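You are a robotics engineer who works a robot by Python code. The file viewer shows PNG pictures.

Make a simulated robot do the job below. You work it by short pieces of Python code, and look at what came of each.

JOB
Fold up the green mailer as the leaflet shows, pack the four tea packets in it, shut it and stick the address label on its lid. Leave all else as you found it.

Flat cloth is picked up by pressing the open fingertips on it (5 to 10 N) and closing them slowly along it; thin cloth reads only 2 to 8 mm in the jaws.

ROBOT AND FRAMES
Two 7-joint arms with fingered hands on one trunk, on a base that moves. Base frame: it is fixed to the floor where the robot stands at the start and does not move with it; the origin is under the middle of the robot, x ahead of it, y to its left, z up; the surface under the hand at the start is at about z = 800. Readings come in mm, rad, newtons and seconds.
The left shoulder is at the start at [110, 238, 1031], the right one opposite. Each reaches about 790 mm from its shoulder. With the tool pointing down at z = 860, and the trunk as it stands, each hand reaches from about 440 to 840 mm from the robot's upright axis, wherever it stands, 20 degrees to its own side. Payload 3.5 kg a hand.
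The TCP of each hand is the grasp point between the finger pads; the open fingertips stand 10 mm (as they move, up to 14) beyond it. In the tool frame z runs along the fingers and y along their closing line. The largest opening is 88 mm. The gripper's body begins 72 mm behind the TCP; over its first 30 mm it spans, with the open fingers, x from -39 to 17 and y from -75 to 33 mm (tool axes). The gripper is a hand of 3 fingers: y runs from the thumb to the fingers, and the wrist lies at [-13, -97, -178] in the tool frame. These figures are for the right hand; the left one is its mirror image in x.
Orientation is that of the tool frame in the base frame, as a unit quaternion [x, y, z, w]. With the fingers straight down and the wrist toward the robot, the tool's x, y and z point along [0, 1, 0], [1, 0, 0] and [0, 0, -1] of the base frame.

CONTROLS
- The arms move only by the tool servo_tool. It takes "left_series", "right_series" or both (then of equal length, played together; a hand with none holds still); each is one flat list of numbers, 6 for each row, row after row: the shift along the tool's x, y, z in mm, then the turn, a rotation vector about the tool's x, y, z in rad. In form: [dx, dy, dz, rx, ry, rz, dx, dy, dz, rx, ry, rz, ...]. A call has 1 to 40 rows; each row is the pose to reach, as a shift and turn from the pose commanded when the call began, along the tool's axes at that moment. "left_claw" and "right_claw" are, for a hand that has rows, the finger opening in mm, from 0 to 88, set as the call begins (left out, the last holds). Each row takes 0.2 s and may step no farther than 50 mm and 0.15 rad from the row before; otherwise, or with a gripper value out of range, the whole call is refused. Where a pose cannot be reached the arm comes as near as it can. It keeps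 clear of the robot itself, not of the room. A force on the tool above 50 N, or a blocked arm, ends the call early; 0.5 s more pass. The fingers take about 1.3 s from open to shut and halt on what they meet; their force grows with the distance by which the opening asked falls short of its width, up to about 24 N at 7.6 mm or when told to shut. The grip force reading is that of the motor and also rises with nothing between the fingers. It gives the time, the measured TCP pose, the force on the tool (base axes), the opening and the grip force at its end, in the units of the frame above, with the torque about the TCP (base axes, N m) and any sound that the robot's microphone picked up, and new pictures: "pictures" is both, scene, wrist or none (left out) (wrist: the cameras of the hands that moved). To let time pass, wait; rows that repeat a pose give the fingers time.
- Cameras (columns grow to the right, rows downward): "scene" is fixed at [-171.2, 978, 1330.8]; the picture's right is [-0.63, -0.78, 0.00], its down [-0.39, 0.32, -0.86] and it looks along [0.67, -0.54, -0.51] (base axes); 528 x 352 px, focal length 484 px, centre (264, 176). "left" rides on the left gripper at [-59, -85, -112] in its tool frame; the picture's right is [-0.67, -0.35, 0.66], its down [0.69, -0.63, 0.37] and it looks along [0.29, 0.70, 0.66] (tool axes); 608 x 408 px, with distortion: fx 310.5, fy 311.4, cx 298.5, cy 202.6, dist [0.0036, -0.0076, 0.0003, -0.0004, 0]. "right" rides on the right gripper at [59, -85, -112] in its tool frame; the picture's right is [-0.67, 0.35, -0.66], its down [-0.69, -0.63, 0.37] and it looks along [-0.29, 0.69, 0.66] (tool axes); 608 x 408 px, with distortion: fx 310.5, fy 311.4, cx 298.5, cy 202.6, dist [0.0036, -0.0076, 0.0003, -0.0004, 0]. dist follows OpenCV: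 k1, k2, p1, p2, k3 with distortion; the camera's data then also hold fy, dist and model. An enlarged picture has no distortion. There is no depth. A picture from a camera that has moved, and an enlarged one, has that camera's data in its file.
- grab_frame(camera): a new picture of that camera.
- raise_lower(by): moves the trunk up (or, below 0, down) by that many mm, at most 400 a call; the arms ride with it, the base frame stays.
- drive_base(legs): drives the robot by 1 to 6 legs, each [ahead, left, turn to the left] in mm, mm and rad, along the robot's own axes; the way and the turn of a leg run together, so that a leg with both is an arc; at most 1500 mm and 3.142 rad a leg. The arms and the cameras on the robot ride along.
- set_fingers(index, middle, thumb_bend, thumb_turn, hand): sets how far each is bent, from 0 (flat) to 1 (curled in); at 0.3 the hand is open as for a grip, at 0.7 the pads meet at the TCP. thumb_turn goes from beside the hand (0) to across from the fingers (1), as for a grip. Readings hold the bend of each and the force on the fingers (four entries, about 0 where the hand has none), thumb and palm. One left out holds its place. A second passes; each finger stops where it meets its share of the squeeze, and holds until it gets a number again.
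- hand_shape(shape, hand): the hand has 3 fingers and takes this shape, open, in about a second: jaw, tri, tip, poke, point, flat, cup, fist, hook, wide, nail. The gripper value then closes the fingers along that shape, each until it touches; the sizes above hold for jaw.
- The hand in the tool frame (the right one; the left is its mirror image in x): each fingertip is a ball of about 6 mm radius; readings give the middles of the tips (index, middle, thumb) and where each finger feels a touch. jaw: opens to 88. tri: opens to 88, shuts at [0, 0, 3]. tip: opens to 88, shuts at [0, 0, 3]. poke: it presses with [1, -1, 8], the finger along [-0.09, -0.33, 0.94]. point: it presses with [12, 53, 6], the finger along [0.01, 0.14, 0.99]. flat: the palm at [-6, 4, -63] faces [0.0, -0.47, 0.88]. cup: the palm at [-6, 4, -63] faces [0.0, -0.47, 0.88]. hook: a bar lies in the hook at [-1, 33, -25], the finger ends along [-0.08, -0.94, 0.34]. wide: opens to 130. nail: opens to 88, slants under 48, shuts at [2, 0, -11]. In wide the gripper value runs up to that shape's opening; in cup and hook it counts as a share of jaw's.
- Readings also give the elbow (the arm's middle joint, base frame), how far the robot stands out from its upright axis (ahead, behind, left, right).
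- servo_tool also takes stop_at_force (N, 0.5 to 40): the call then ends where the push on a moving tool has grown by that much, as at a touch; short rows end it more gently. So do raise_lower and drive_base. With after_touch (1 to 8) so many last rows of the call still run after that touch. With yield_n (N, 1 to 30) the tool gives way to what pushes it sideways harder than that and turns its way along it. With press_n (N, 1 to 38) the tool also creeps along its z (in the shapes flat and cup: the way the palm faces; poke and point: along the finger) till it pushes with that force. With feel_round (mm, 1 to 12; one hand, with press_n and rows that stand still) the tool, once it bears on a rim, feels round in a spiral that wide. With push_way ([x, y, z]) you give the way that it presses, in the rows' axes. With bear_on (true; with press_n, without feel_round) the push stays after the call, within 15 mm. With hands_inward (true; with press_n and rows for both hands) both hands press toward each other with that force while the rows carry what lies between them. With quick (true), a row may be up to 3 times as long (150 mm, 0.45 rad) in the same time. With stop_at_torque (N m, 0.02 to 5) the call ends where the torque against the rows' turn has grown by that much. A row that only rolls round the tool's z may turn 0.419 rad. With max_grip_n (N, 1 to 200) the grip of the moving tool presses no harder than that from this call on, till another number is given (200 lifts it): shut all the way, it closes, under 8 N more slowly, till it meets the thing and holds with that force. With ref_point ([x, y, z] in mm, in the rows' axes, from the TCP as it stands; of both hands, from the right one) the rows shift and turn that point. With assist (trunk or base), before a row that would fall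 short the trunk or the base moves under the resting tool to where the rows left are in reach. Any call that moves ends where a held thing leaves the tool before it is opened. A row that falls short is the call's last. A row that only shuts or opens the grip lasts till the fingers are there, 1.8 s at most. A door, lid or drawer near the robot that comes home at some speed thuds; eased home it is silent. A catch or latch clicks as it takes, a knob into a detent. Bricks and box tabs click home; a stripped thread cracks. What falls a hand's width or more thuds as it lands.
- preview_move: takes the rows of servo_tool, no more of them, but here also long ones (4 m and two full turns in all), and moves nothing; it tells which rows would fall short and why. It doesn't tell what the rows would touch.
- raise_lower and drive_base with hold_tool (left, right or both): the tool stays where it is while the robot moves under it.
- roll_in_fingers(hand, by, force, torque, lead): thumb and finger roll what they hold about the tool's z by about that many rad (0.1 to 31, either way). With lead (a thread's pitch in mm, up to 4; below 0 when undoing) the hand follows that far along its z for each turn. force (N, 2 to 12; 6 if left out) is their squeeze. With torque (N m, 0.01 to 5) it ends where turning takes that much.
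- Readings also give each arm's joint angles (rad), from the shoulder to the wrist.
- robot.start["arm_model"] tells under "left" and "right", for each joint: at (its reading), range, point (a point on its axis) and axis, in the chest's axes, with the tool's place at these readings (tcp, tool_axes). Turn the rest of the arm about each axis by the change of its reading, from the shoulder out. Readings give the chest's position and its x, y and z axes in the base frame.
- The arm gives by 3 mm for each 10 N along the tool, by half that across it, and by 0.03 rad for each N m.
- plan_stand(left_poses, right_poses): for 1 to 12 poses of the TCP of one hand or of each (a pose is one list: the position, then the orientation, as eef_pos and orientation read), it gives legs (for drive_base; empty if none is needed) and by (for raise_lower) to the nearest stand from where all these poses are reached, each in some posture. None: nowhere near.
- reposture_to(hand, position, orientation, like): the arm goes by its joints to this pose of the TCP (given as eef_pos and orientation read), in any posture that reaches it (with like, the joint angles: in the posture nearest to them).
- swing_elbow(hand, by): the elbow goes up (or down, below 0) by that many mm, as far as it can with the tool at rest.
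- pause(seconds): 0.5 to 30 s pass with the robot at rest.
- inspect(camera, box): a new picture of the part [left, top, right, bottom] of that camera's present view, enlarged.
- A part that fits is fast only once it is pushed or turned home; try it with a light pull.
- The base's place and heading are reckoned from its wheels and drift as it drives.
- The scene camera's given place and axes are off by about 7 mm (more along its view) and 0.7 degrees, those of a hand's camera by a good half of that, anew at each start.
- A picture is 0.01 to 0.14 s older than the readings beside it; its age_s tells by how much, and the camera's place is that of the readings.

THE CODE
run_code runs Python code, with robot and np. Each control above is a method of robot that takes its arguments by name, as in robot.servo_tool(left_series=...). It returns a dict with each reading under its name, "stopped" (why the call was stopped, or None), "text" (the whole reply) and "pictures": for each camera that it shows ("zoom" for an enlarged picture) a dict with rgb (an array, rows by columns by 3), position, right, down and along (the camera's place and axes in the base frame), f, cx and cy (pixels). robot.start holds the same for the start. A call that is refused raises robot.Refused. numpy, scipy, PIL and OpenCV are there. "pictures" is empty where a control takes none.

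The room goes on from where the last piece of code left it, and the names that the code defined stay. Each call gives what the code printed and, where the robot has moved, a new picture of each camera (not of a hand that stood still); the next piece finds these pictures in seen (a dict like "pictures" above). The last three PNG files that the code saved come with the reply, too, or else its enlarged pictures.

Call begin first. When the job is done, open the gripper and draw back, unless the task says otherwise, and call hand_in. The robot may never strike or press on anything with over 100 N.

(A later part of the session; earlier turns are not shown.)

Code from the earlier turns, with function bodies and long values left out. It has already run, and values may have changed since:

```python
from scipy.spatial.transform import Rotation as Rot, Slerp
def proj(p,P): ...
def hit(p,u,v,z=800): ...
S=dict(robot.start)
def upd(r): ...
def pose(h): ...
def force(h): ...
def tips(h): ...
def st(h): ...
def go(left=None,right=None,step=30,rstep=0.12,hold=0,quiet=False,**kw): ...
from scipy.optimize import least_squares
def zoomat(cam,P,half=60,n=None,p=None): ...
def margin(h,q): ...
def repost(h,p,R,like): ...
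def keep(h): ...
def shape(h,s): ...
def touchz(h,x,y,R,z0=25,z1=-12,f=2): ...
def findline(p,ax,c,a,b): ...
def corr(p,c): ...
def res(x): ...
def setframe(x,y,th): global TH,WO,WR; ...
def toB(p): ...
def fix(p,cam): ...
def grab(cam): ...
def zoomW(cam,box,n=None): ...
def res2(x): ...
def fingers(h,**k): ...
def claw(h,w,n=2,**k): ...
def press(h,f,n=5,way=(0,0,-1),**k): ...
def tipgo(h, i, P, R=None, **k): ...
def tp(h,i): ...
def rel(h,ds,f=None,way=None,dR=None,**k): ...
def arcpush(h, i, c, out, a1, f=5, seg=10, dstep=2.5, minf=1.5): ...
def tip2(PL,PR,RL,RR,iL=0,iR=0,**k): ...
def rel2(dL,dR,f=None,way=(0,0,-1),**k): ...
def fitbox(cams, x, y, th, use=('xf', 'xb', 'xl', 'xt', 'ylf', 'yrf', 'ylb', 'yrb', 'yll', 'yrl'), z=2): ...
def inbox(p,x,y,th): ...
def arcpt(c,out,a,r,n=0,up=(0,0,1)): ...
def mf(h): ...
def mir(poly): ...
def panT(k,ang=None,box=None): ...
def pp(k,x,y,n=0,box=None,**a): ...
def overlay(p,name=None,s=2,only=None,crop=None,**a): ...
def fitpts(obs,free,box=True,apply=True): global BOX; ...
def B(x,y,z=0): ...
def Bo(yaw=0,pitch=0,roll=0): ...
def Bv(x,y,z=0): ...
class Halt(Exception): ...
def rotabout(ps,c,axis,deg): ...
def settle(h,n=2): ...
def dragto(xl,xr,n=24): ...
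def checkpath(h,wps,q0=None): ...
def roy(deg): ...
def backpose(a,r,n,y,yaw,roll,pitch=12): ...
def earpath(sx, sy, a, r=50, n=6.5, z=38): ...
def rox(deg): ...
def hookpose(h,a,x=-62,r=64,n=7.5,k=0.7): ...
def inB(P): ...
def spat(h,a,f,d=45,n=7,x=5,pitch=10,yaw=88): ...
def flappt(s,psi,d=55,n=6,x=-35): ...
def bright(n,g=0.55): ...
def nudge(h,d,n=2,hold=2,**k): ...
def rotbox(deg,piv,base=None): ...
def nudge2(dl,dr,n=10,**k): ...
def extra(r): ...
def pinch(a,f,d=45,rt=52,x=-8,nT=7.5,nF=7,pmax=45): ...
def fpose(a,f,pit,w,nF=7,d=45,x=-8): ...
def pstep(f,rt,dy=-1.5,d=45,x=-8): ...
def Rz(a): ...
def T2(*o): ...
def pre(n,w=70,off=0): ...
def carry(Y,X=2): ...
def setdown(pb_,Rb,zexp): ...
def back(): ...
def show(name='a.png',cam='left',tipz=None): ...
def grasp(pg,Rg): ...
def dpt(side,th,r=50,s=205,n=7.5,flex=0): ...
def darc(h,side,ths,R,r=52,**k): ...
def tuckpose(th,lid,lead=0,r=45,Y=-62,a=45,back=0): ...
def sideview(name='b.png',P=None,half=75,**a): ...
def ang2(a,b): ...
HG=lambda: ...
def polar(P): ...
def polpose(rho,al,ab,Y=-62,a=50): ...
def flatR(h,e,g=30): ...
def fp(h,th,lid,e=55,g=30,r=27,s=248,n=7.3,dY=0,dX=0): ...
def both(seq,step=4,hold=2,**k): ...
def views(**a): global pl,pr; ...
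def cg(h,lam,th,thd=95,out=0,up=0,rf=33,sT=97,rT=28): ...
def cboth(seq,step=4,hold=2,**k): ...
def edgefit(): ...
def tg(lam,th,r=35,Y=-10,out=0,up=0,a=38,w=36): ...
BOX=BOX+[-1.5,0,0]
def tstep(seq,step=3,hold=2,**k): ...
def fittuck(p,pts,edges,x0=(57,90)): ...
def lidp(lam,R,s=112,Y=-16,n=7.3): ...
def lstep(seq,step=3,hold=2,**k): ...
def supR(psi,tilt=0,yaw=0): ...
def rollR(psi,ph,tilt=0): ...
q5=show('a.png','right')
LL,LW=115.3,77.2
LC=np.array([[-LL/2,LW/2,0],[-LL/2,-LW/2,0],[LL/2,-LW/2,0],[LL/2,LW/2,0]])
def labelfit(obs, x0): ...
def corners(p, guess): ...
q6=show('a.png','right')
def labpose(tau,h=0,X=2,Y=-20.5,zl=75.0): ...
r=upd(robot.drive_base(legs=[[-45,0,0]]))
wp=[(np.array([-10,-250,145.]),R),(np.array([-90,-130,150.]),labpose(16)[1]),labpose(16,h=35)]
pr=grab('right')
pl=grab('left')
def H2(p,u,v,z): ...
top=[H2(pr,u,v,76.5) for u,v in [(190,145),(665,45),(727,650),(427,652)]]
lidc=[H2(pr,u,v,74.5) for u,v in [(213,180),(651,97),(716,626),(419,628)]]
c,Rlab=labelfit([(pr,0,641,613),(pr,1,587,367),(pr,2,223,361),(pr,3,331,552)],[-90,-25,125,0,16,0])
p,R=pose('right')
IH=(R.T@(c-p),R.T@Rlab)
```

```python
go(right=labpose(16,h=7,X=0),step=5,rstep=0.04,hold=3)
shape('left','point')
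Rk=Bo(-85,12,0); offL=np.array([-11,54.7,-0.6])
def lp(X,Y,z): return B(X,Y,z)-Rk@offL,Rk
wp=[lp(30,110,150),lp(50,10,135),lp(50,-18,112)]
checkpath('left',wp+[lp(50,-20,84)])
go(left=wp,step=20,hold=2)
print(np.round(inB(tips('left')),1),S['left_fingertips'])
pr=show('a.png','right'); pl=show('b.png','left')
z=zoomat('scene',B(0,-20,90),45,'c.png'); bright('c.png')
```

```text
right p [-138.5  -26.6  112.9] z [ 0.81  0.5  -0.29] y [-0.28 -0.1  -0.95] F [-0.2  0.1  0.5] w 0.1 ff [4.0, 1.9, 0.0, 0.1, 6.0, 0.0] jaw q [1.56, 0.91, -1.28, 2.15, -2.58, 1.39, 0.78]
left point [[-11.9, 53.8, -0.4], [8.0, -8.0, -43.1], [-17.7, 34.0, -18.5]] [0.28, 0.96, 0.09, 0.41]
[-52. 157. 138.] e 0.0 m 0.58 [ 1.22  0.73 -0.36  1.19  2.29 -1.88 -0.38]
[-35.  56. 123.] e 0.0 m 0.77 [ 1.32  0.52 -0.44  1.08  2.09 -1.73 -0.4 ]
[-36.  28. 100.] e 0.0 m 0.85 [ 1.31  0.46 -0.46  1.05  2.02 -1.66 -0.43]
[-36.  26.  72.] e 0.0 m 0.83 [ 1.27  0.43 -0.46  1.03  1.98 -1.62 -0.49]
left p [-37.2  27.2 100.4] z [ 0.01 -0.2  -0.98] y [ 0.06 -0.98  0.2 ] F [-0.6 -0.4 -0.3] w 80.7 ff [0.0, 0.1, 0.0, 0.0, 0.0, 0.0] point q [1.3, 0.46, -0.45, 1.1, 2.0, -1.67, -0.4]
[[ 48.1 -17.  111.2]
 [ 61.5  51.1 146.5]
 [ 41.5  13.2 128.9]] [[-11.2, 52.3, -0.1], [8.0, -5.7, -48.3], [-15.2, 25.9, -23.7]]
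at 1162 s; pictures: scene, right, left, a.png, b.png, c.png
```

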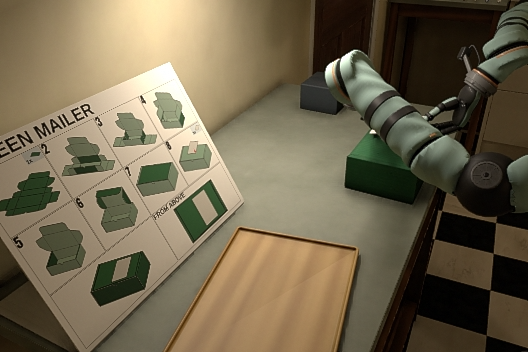

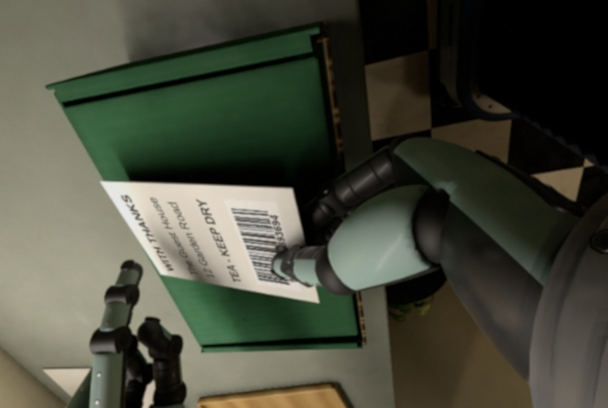

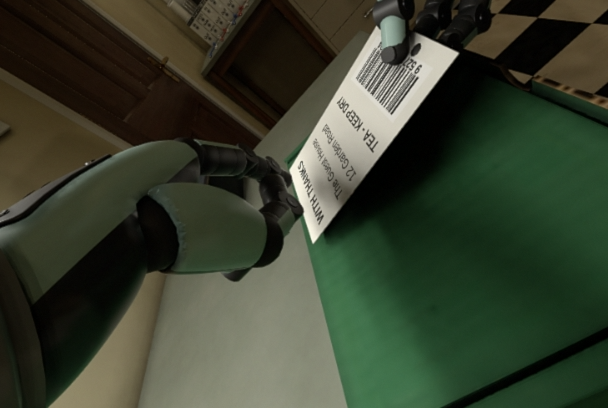

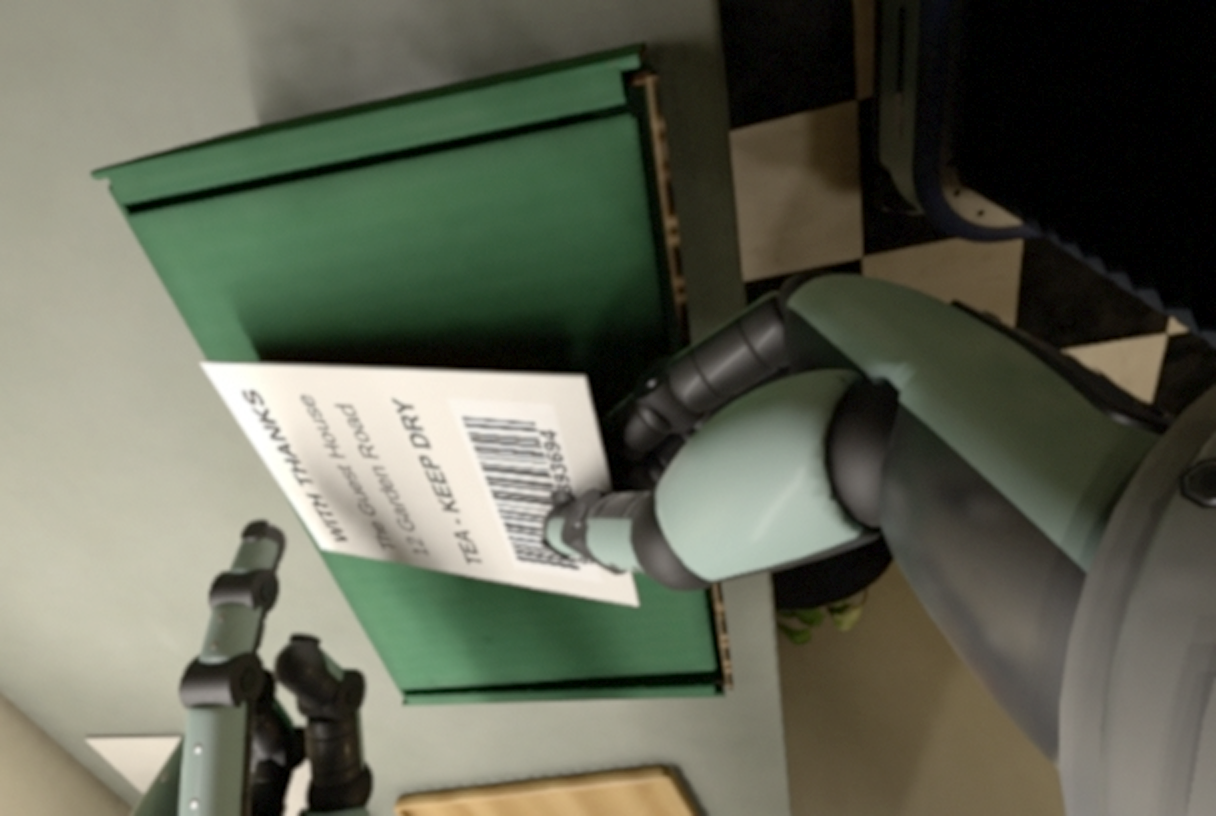

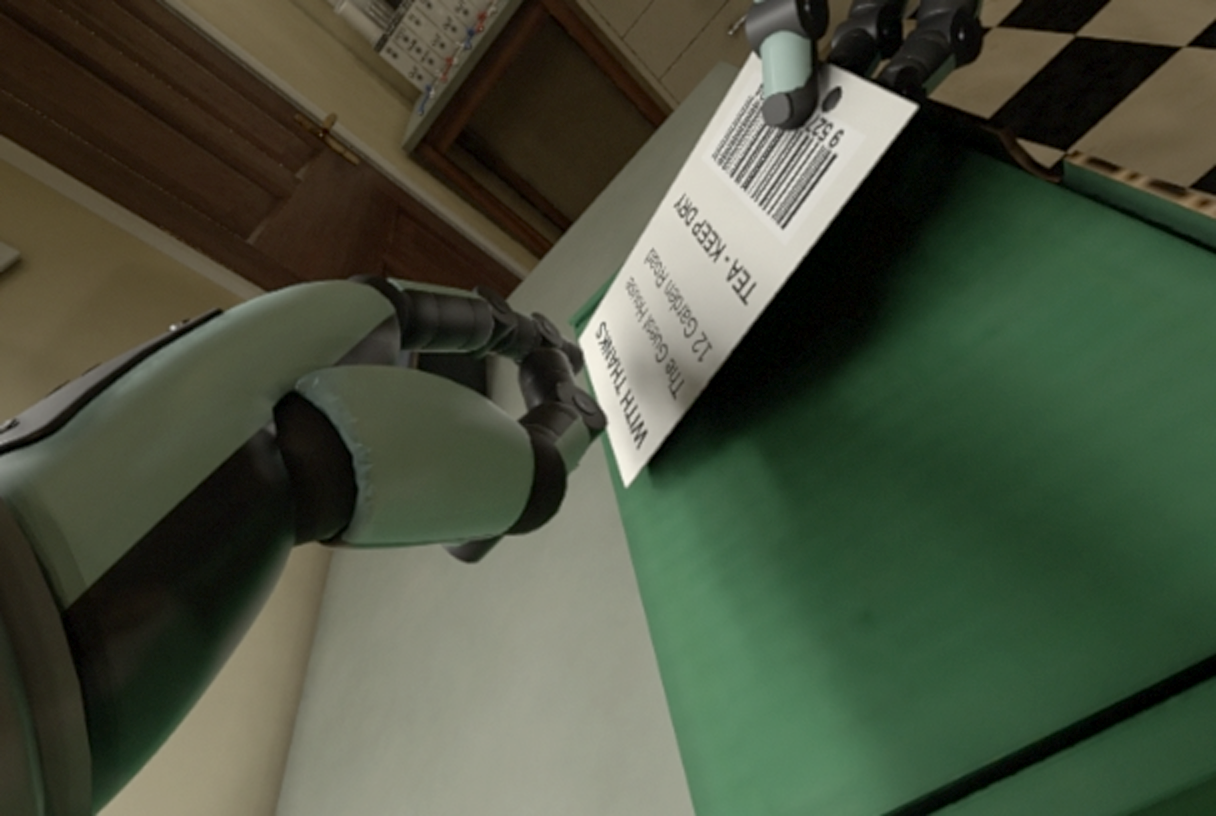

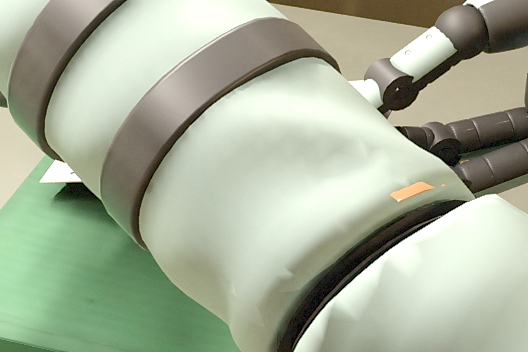

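```python
c,Rlab=labelfit([(pr,0,639,606),(pr,1,586,375),(pr,2,201,362),(pr,3,321,550)],[-90,-25,100,0,14,0])
print(np.round(inB(c+LC@Rlab.T),1))
c2,Rlab2=labelfit([(pr,0,639,606),(pr,1,586,375),(pr,2,201,362),(pr,3,321,550),(pl,0,919,105),(pl,3,627,488),(pl,2,579,340)],[-90,-25,100,0,14,0])
print(np.round(inB(c2+LC@Rlab2.T),1))
print(np.round(inB(np.array([H2(pr,u,v,74.5) for u,v in [(128,213),(633,113),(718,672),(402,691)]])),1))
p,R=pose('right'); IH=(R.T@(c-p),R.T@Rlab)
print(np.round(inB(tips('right')),1))
```

```text
label [-91.3 -28.6  99.9  -3.1  14.2  -3.7] res [-0.1 -0.   0.1  0.  -0.1 -0.1  0.2  0.1]
[[-53.1  17.8 111.6]
 [-54.  -59.3 116.5]
 [ 57.8 -62.3  88.2]
 [ 58.7  14.7  83.3]]
label [-91.7 -29.8 101.1  -3.1  14.9  -3.8] res [-0.1  1.  -0.8 -0.3 -1.1 -1.6  0.  -0.7  1.9 -1.  -1.1  1.8  0.2  0.1]
[[-53.4  16.5 113.5]
 [-54.1 -60.6 118.5]
 [ 57.3 -63.5  88.8]
 [ 58.   13.5  83.8]]
[[  67.1 -101.3   74.5]
 [ -68.6 -101.7   74.5]
 [ -70.3  102.    74.5]
 [  67.1  108.5   74.5]]
[[-41.4 -25.5 108.9]
 [-48.5 -13.6 108.2]
 [-40.5 -20.  116.5]]
at 1162 s; pictures: none, as the robot has not moved
```

```python
go(right=labpose(15.5,h=5,X=-1.3,Y=-20),step=2,rstep=0.03,hold=2)
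go(right=labpose(15.5,h=1.5,X=-1.3,Y=-20),step=1.5,rstep=0.03,hold=3)
print(np.round(inB(tips('right')),1))
pr=show('a.png','right'); pl=show('b.png','left')
```

```text
right p [-138.   -25.5  109.6] z [ 0.8   0.53 -0.28] y [-0.31 -0.04 -0.95] F [-0.2 -0.4  0.8] w 0.1 ff [3.4, 2.0, 0.0, 0.1, 5.5, 0.0] jaw q [1.51, 0.93, -1.24, 2.15, -2.55, 1.32, 0.79]
right p [-140.4  -26.7  104.8] z [ 0.8   0.53 -0.27] y [-0.3  -0.04 -0.95] F [ 0.3  0.1 -0.3] w 0.1 ff [3.3, 2.1, 0.0, 0.0, 5.4, 0.0] jaw q [1.49, 0.93, -1.24, 2.16, -2.56, 1.31, 0.8]
[[-42.9 -25.4  99.3]
 [-50.8 -13.  101.1]
 [-44.3 -20.6 108.8]]
at 1164 s; pictures: scene, right, a.png, b.png
```

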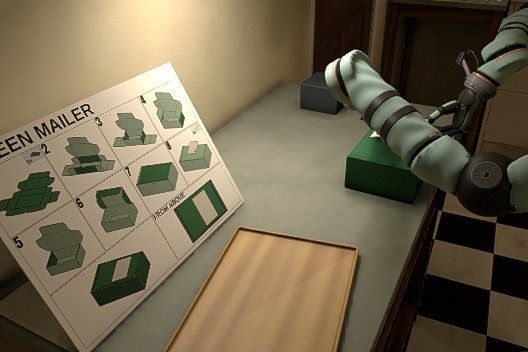

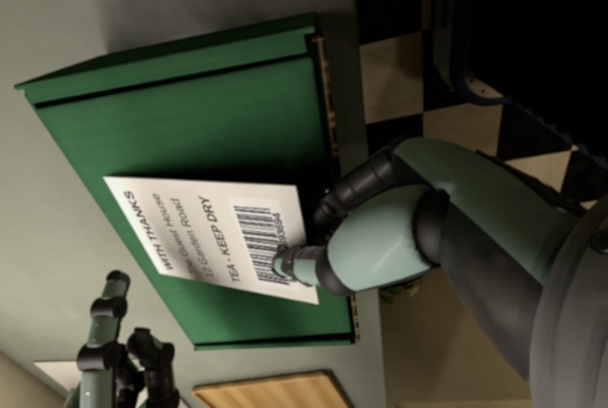

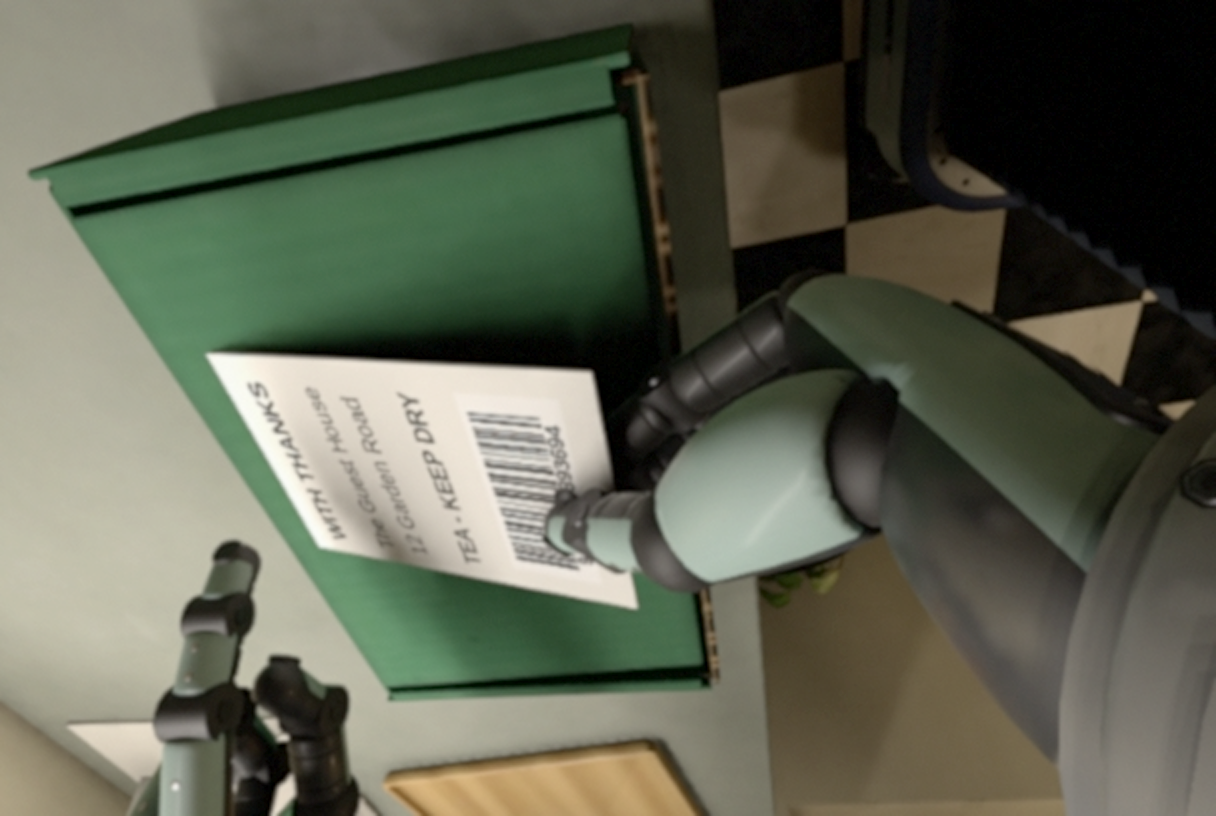

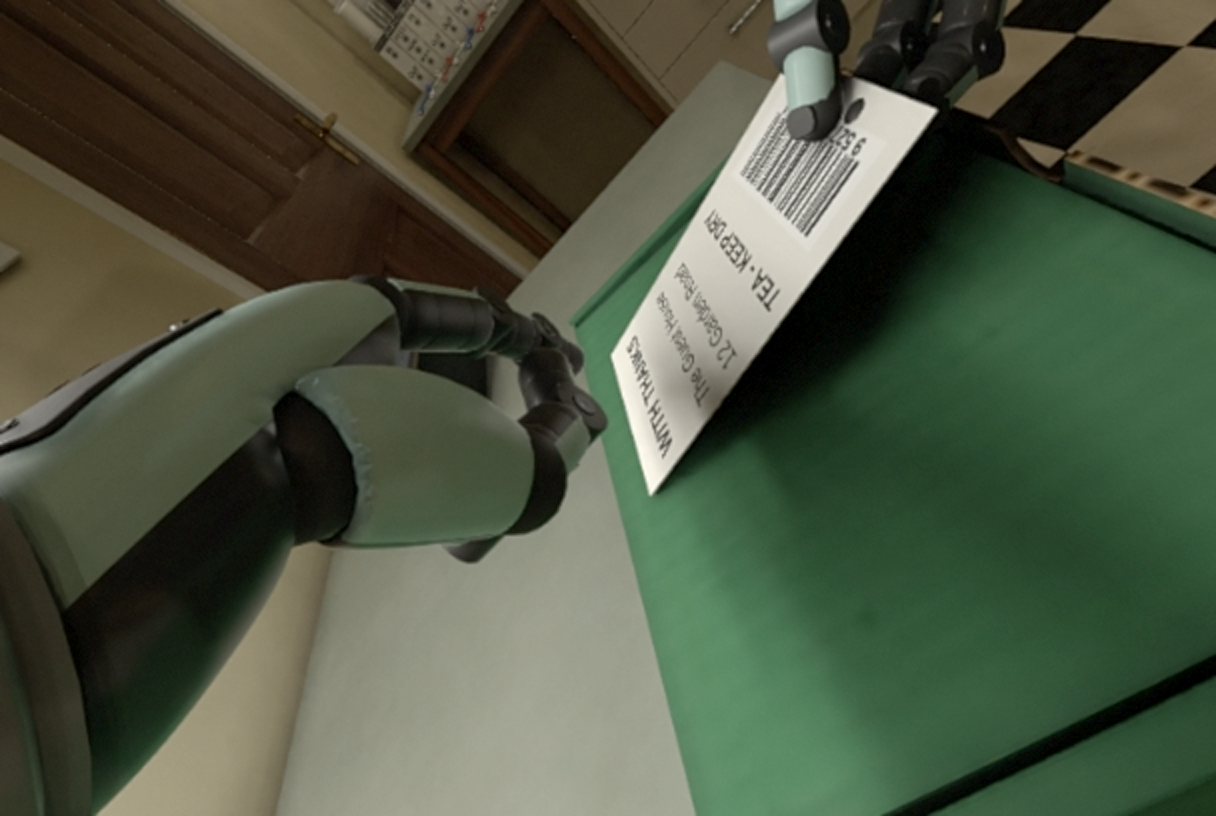

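```python
c,Rlab=labelfit([(pr,0,638,609),(pr,1,592,370),(pr,2,205,353),(pr,3,318,546)],[-90,-25,92,0,14,0])
print(np.round(inB(c+LC@Rlab.T),1))
print('lid',np.round(inB(np.array([H2(pr,u,v,74.5) for u,v in [(73,217),(624,114),(705,666),(385,687)]])),1))
print('left cam far corners',[np.round(inB(H2(pl,u,v,75.3)),1).tolist() for u,v in [(650,496),(611,356)]],'hinge',[np.round(inB(H2(pl,u,v,75)),1).tolist() for u,v in [(694,812),(622,515),(581,345)]])
```

```text
label [-94.  -28.2  92.4  -2.   15.8   1.4] res [-0.1 -0.2 -0.   0.2 -0.1 -0.5  0.3  0.5]
[[-55.3  17.1 109. ]
 [-56.4 -60.1 107.2]
 [ 54.6 -61.   75.8]
 [ 55.7  16.2  77.6]]
lid [[  68.1 -100.8   74.5]
 [ -68.4 -101.6   74.5]
 [ -69.8  102.    74.5]
 [  68.7  108.2   74.5]]
left cam far corners [[55.6, 12.3, 75.3], [54.2, -61.9, 75.3]] hinge [[67.4, 91.0, 75.0], [67.3, 10.6, 75.0], [66.9, -86.5, 75.0]]
at 1164 s; pictures: none, as the robot has not moved
```

```python
nudge('right',(1.3,1.5,-0.7),2)
offL=np.array(S['left_fingertips'][0])
go(left=lp(48,-20,92),step=5,hold=2)
zt_=92
for i in range(14):
    zt_-=1.2 if zt_<88 else 2
    go(left=lp(48,-20,zt_),step=2,hold=1,quiet=True)
    f=S['left_finger forces'][0]; print(round(zt_,1),np.round(inB(tips('left')[0]),1),f,S['right_finger forces'][:2])
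    if f>1.2: break
pr=show('a.png','right'); pl=show('b.png','left')
```

```text
right tips [[-41.6, -24.3, 98.4], [-49.5, -11.9, 100.2], [-43.0, -19.5, 107.9]] F [0.8 0.  0.6] [3.5, 2.1, 0.0, 0.0, 5.6, 0.0] | other [0.0, 0.1]
left p [-35.5  22.   82. ] z [ 0.01 -0.2  -0.98] y [ 0.06 -0.98  0.2 ] F [-0.1 -0.3  0. ] w 80.7 ff [0.0, 0.0, 0.1, 0.0, 0.1, 0.0] point q [1.28, 0.44, -0.45, 1.08, 1.98, -1.65, -0.44]
90 [ 46.9 -18.3  89.8] 0.0 [3.4, 2.2]
88 [ 49.6 -18.6  87.7] 0.1 [3.5, 2.2]
86 [ 46.9 -22.6  86. ] 0.1 [3.5, 2.3]
84.8 [ 46.9 -19.1  85.8] 0.0 [3.5, 2.3]
83.6 [ 48.9 -20.9  82.9] 0.7 [3.4, 2.4]
82.4 [ 47.9 -20.   82.7] 1.2 [3.4, 2.5]
81.2 [ 48.5 -21.5  82.4] 1.8 [3.5, 2.6]
at 1172 s; pictures: scene, left, a.png, b.png
```

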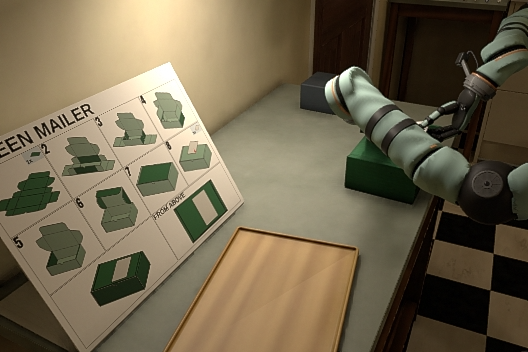

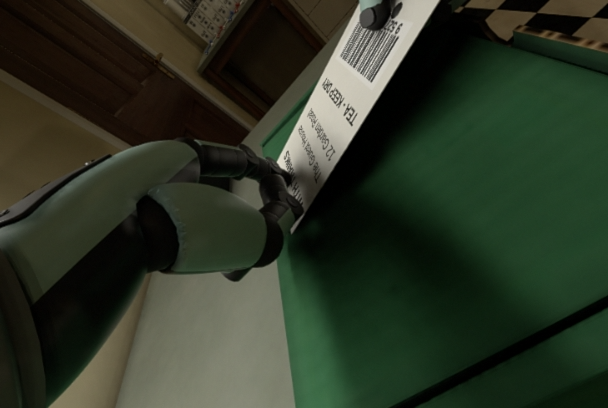

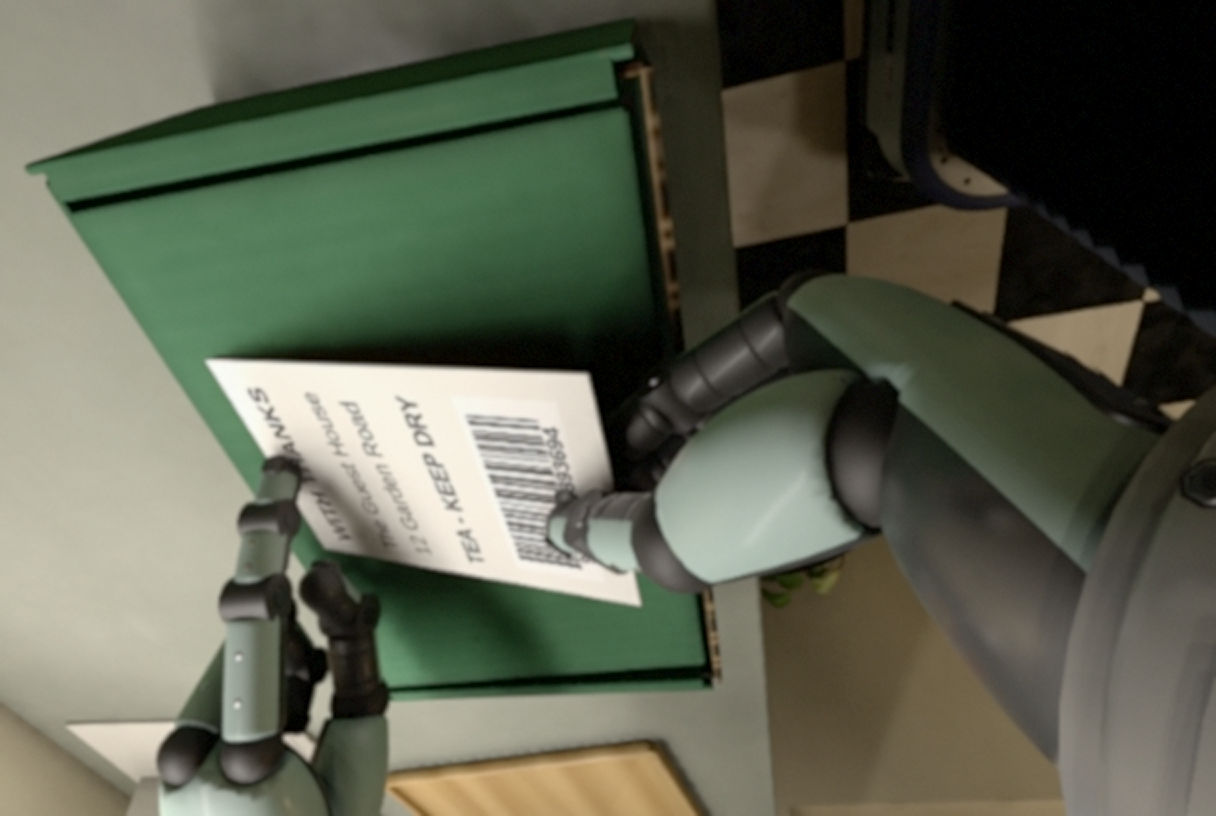

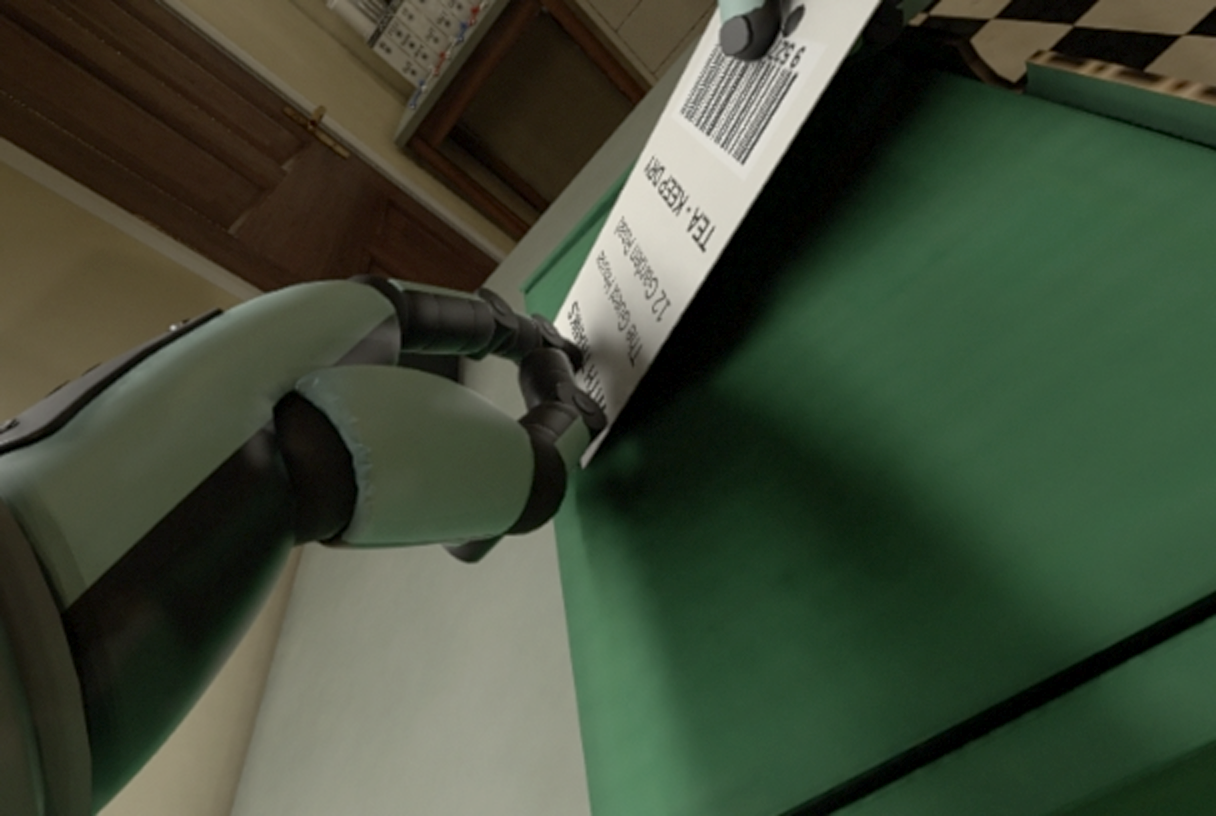

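```python
nudge('left',(0,0,-1.5),1)
nudge('right',(0,0,2.5),2,right_claw=9)
show('c.png','left')
p,R=pose('right')
go(right=[(p+Bv(-12,0,0),R),(p+Bv(-24,0,0),R)],step=2,hold=1,stop_at_force=4)
print(S['left_finger forces'])
go(right=(p+Bv(-55,0,10),R),step=6,hold=1)
pr=show('a.png','right'); pl=show('b.png','left')
```

```text
left tips [[48.4, -21.6, 82.1], [61.4, 48.2, 115.6], [41.5, 10.2, 98.2]] F [0.1 0.3 3.3] [3.5, 0.1, 0.0, 0.0, 0.0, 0.1] | other [3.4, 2.5]
right tips [[-41.9, -23.1, 97.3], [-50.2, -11.4, 99.2], [-41.0, -18.6, 114.6]] F [ 0.2  0.9 -0.6] [0.3, 0.2, 0.0, 0.1, 0.0, 0.0] | other [4.3, 0.1]
right p [-162.7  -25.3  106.9] z [ 0.8   0.53 -0.27] y [-0.3  -0.04 -0.95] F [-0.3  0.4  0.8] w 8.5 ff [0.0, 0.1, 0.0, 0.1, 0.0, 0.0] jaw q [1.49, 0.94, -1.24, 2.24, -2.62, 1.36, 0.85]
[2.8, 0.1, 0.0, 0.0, 0.0, 0.0]
right p [-194.6  -22.8  118. ] z [ 0.8   0.53 -0.27] y [-0.3  -0.04 -0.95] F [-0.7 -1.  -0.6] w 9.0 ff [0.1, 0.1, 0.0, 0.0, 0.0, 0.0] jaw q [1.55, 0.94, -1.26, 2.35, -2.64, 1.44, 0.93]
at 1179 s; pictures: scene, right, left, c.png, a.png, b.png
```

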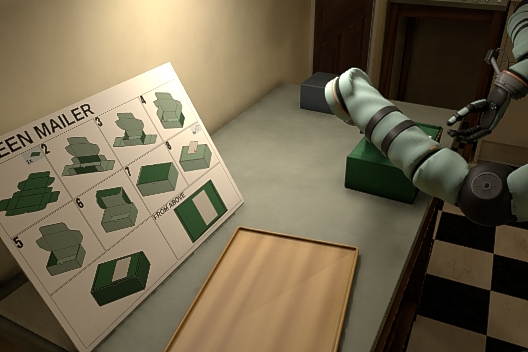

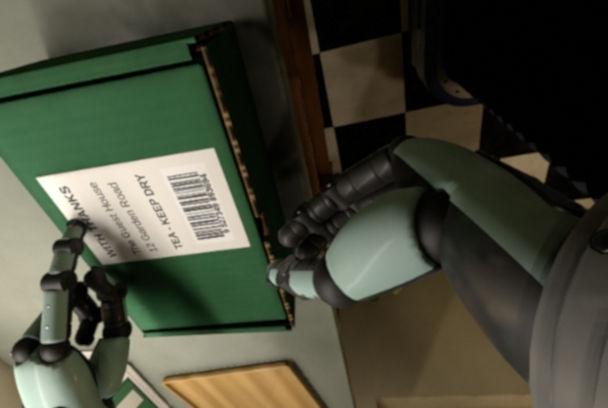

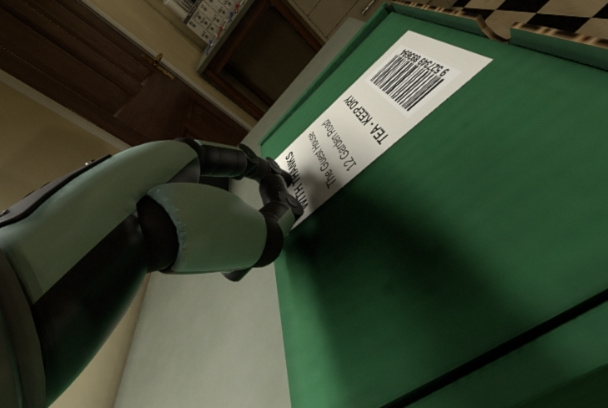

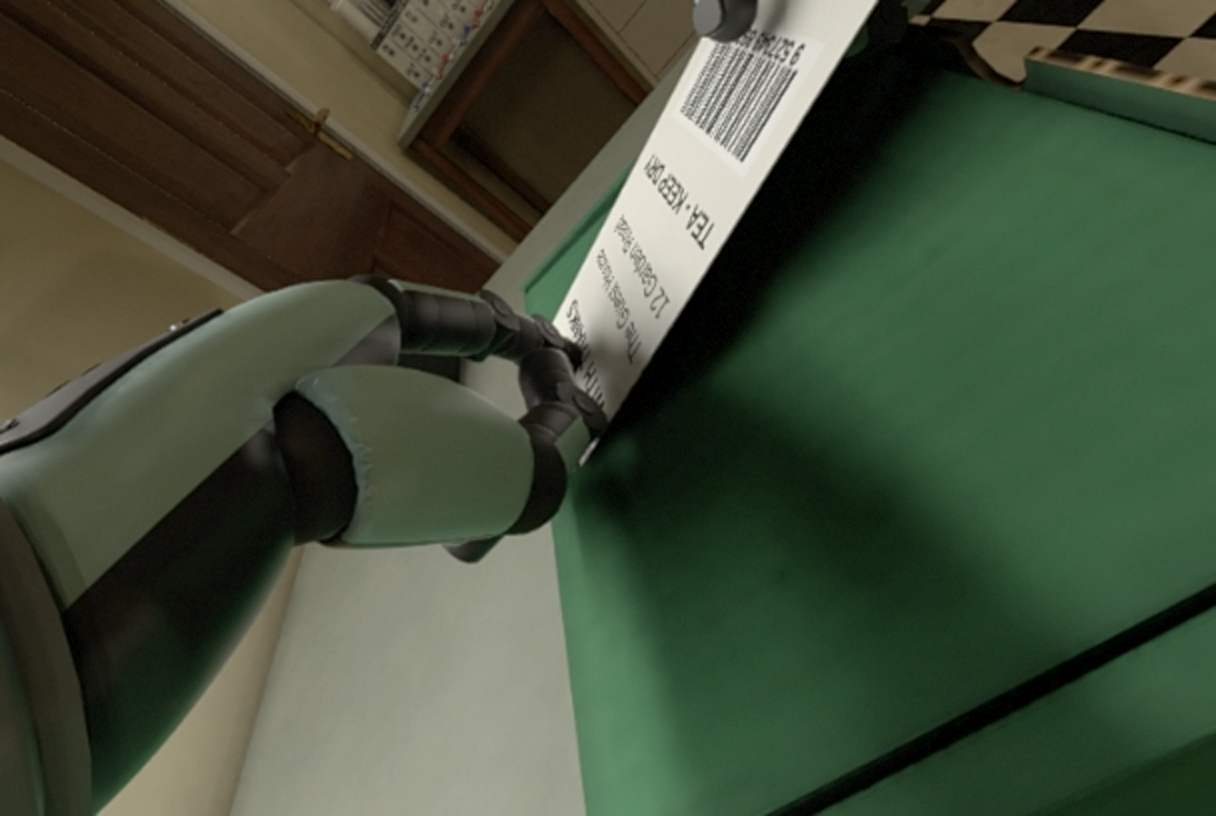

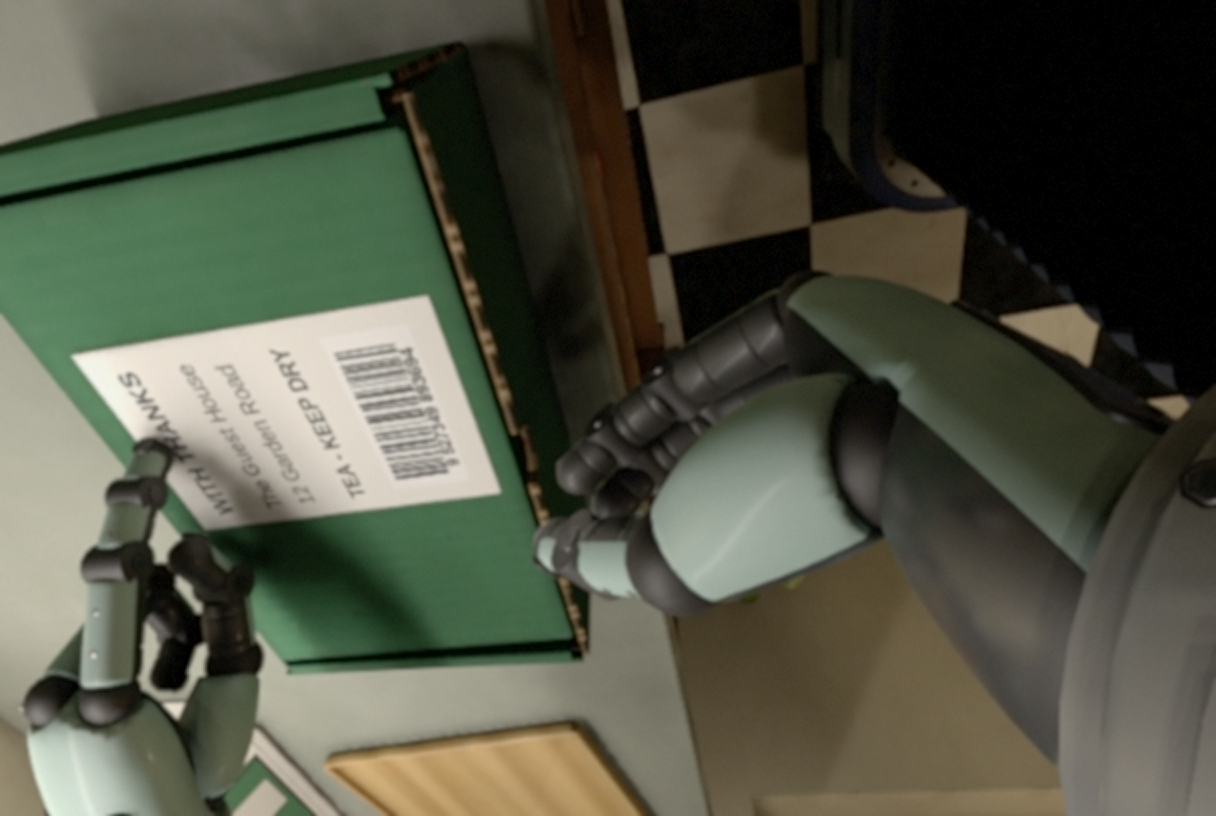

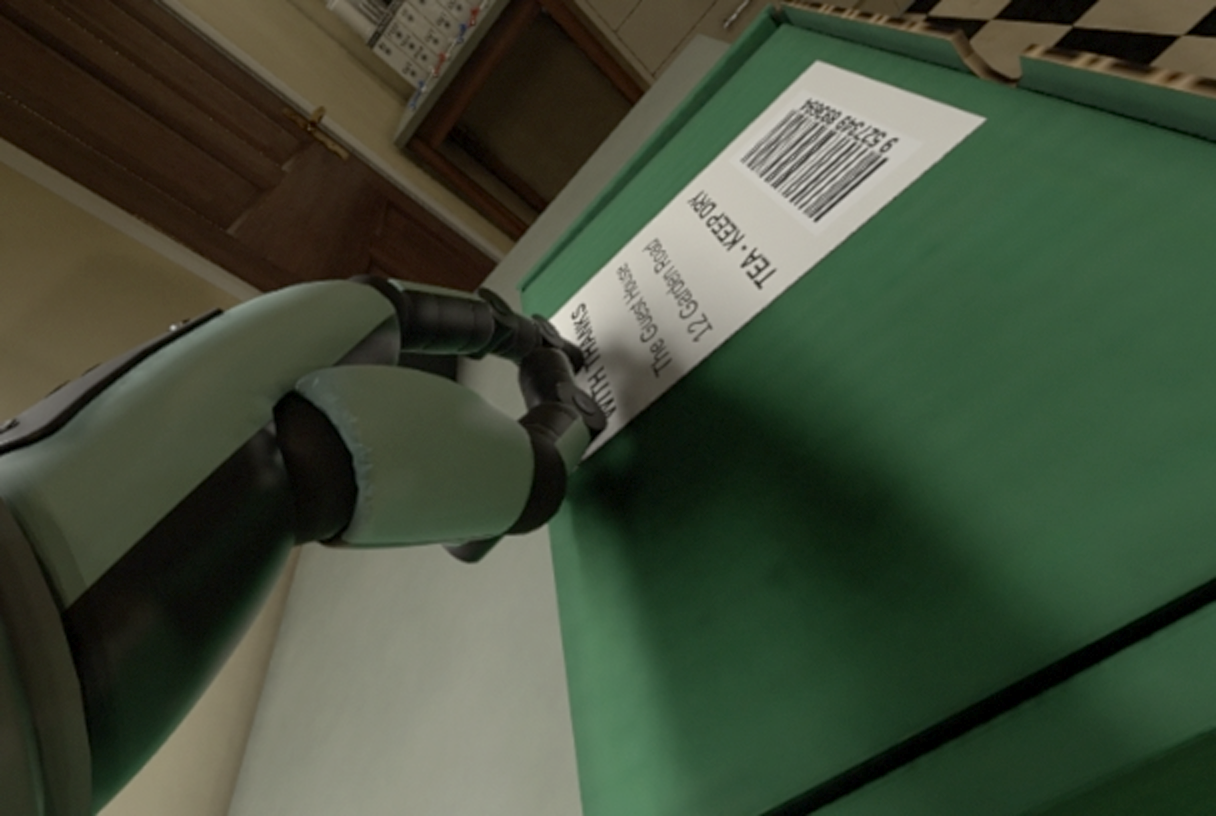

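```python
st('left'); st('right')
print(inB(pose('left')[0]), force('left'))
show('a.png','scene')
```

```text
left p [-37.3  23.8  69.9] z [ 0.01 -0.21 -0.98] y [ 0.06 -0.98  0.21] F [-0.9  0.3  2.5] w 80.5 ff [2.6, 0.0, 0.1, 0.0, 0.0, 0.0] point q [1.26, 0.44, -0.44, 1.08, 1.96, -1.63, -0.46]
right p [-194.6  -22.8  118. ] z [ 0.8   0.53 -0.27] y [-0.3  -0.04 -0.95] F [-0.7 -1.  -0.6] w 9.0 ff [0.1, 0.1, 0.0, 0.0, 0.0, 0.0] jaw q [1.55, 0.94, -1.26, 2.35, -2.64, 1.44, 0.93]
[54.91272598 31.52533233 69.9       ] [-0.8675082   0.25967196  2.5       ]
at 1179 s; pictures: a.png
```

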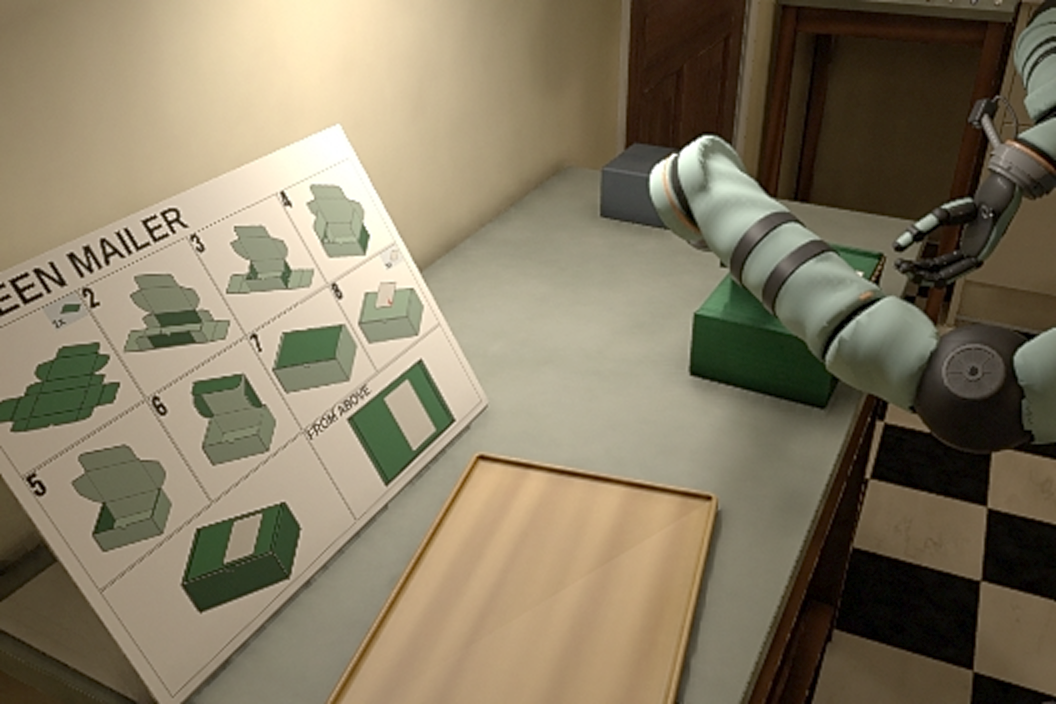

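```python
print(np.round(inB(tips('left')),1))
press('left',7,n=10)
print(np.round(inB(tips('left')),1))
show('a.png','right'); show('b.png','left')
```

```text
[[ 48.8 -20.2  80.2]
 [ 61.4  47.8 116. ]
 [ 41.4   9.9  98.5]]
left p [-36.4  23.7  67.7] z [ 0.01 -0.22 -0.98] y [ 0.06 -0.97  0.22] F [ 0.3 -0.   7.2] w 0.0 ff [7.9, 0.0, 0.0, 0.0, 0.0, 0.1] point q [1.25, 0.43, -0.44, 1.07, 1.96, -1.62, -0.48]
[[-44.8, -29.1, 79.2], [-29.4, 40.4, 113.6], [-50.4, 2.8, 96.5]]
[[ 48.8 -21.5  79.2]
 [ 62.3  48.4 113.6]
 [ 42.3  10.2  96.5]]
at 1181 s; pictures: scene, left, a.png, b.png
```

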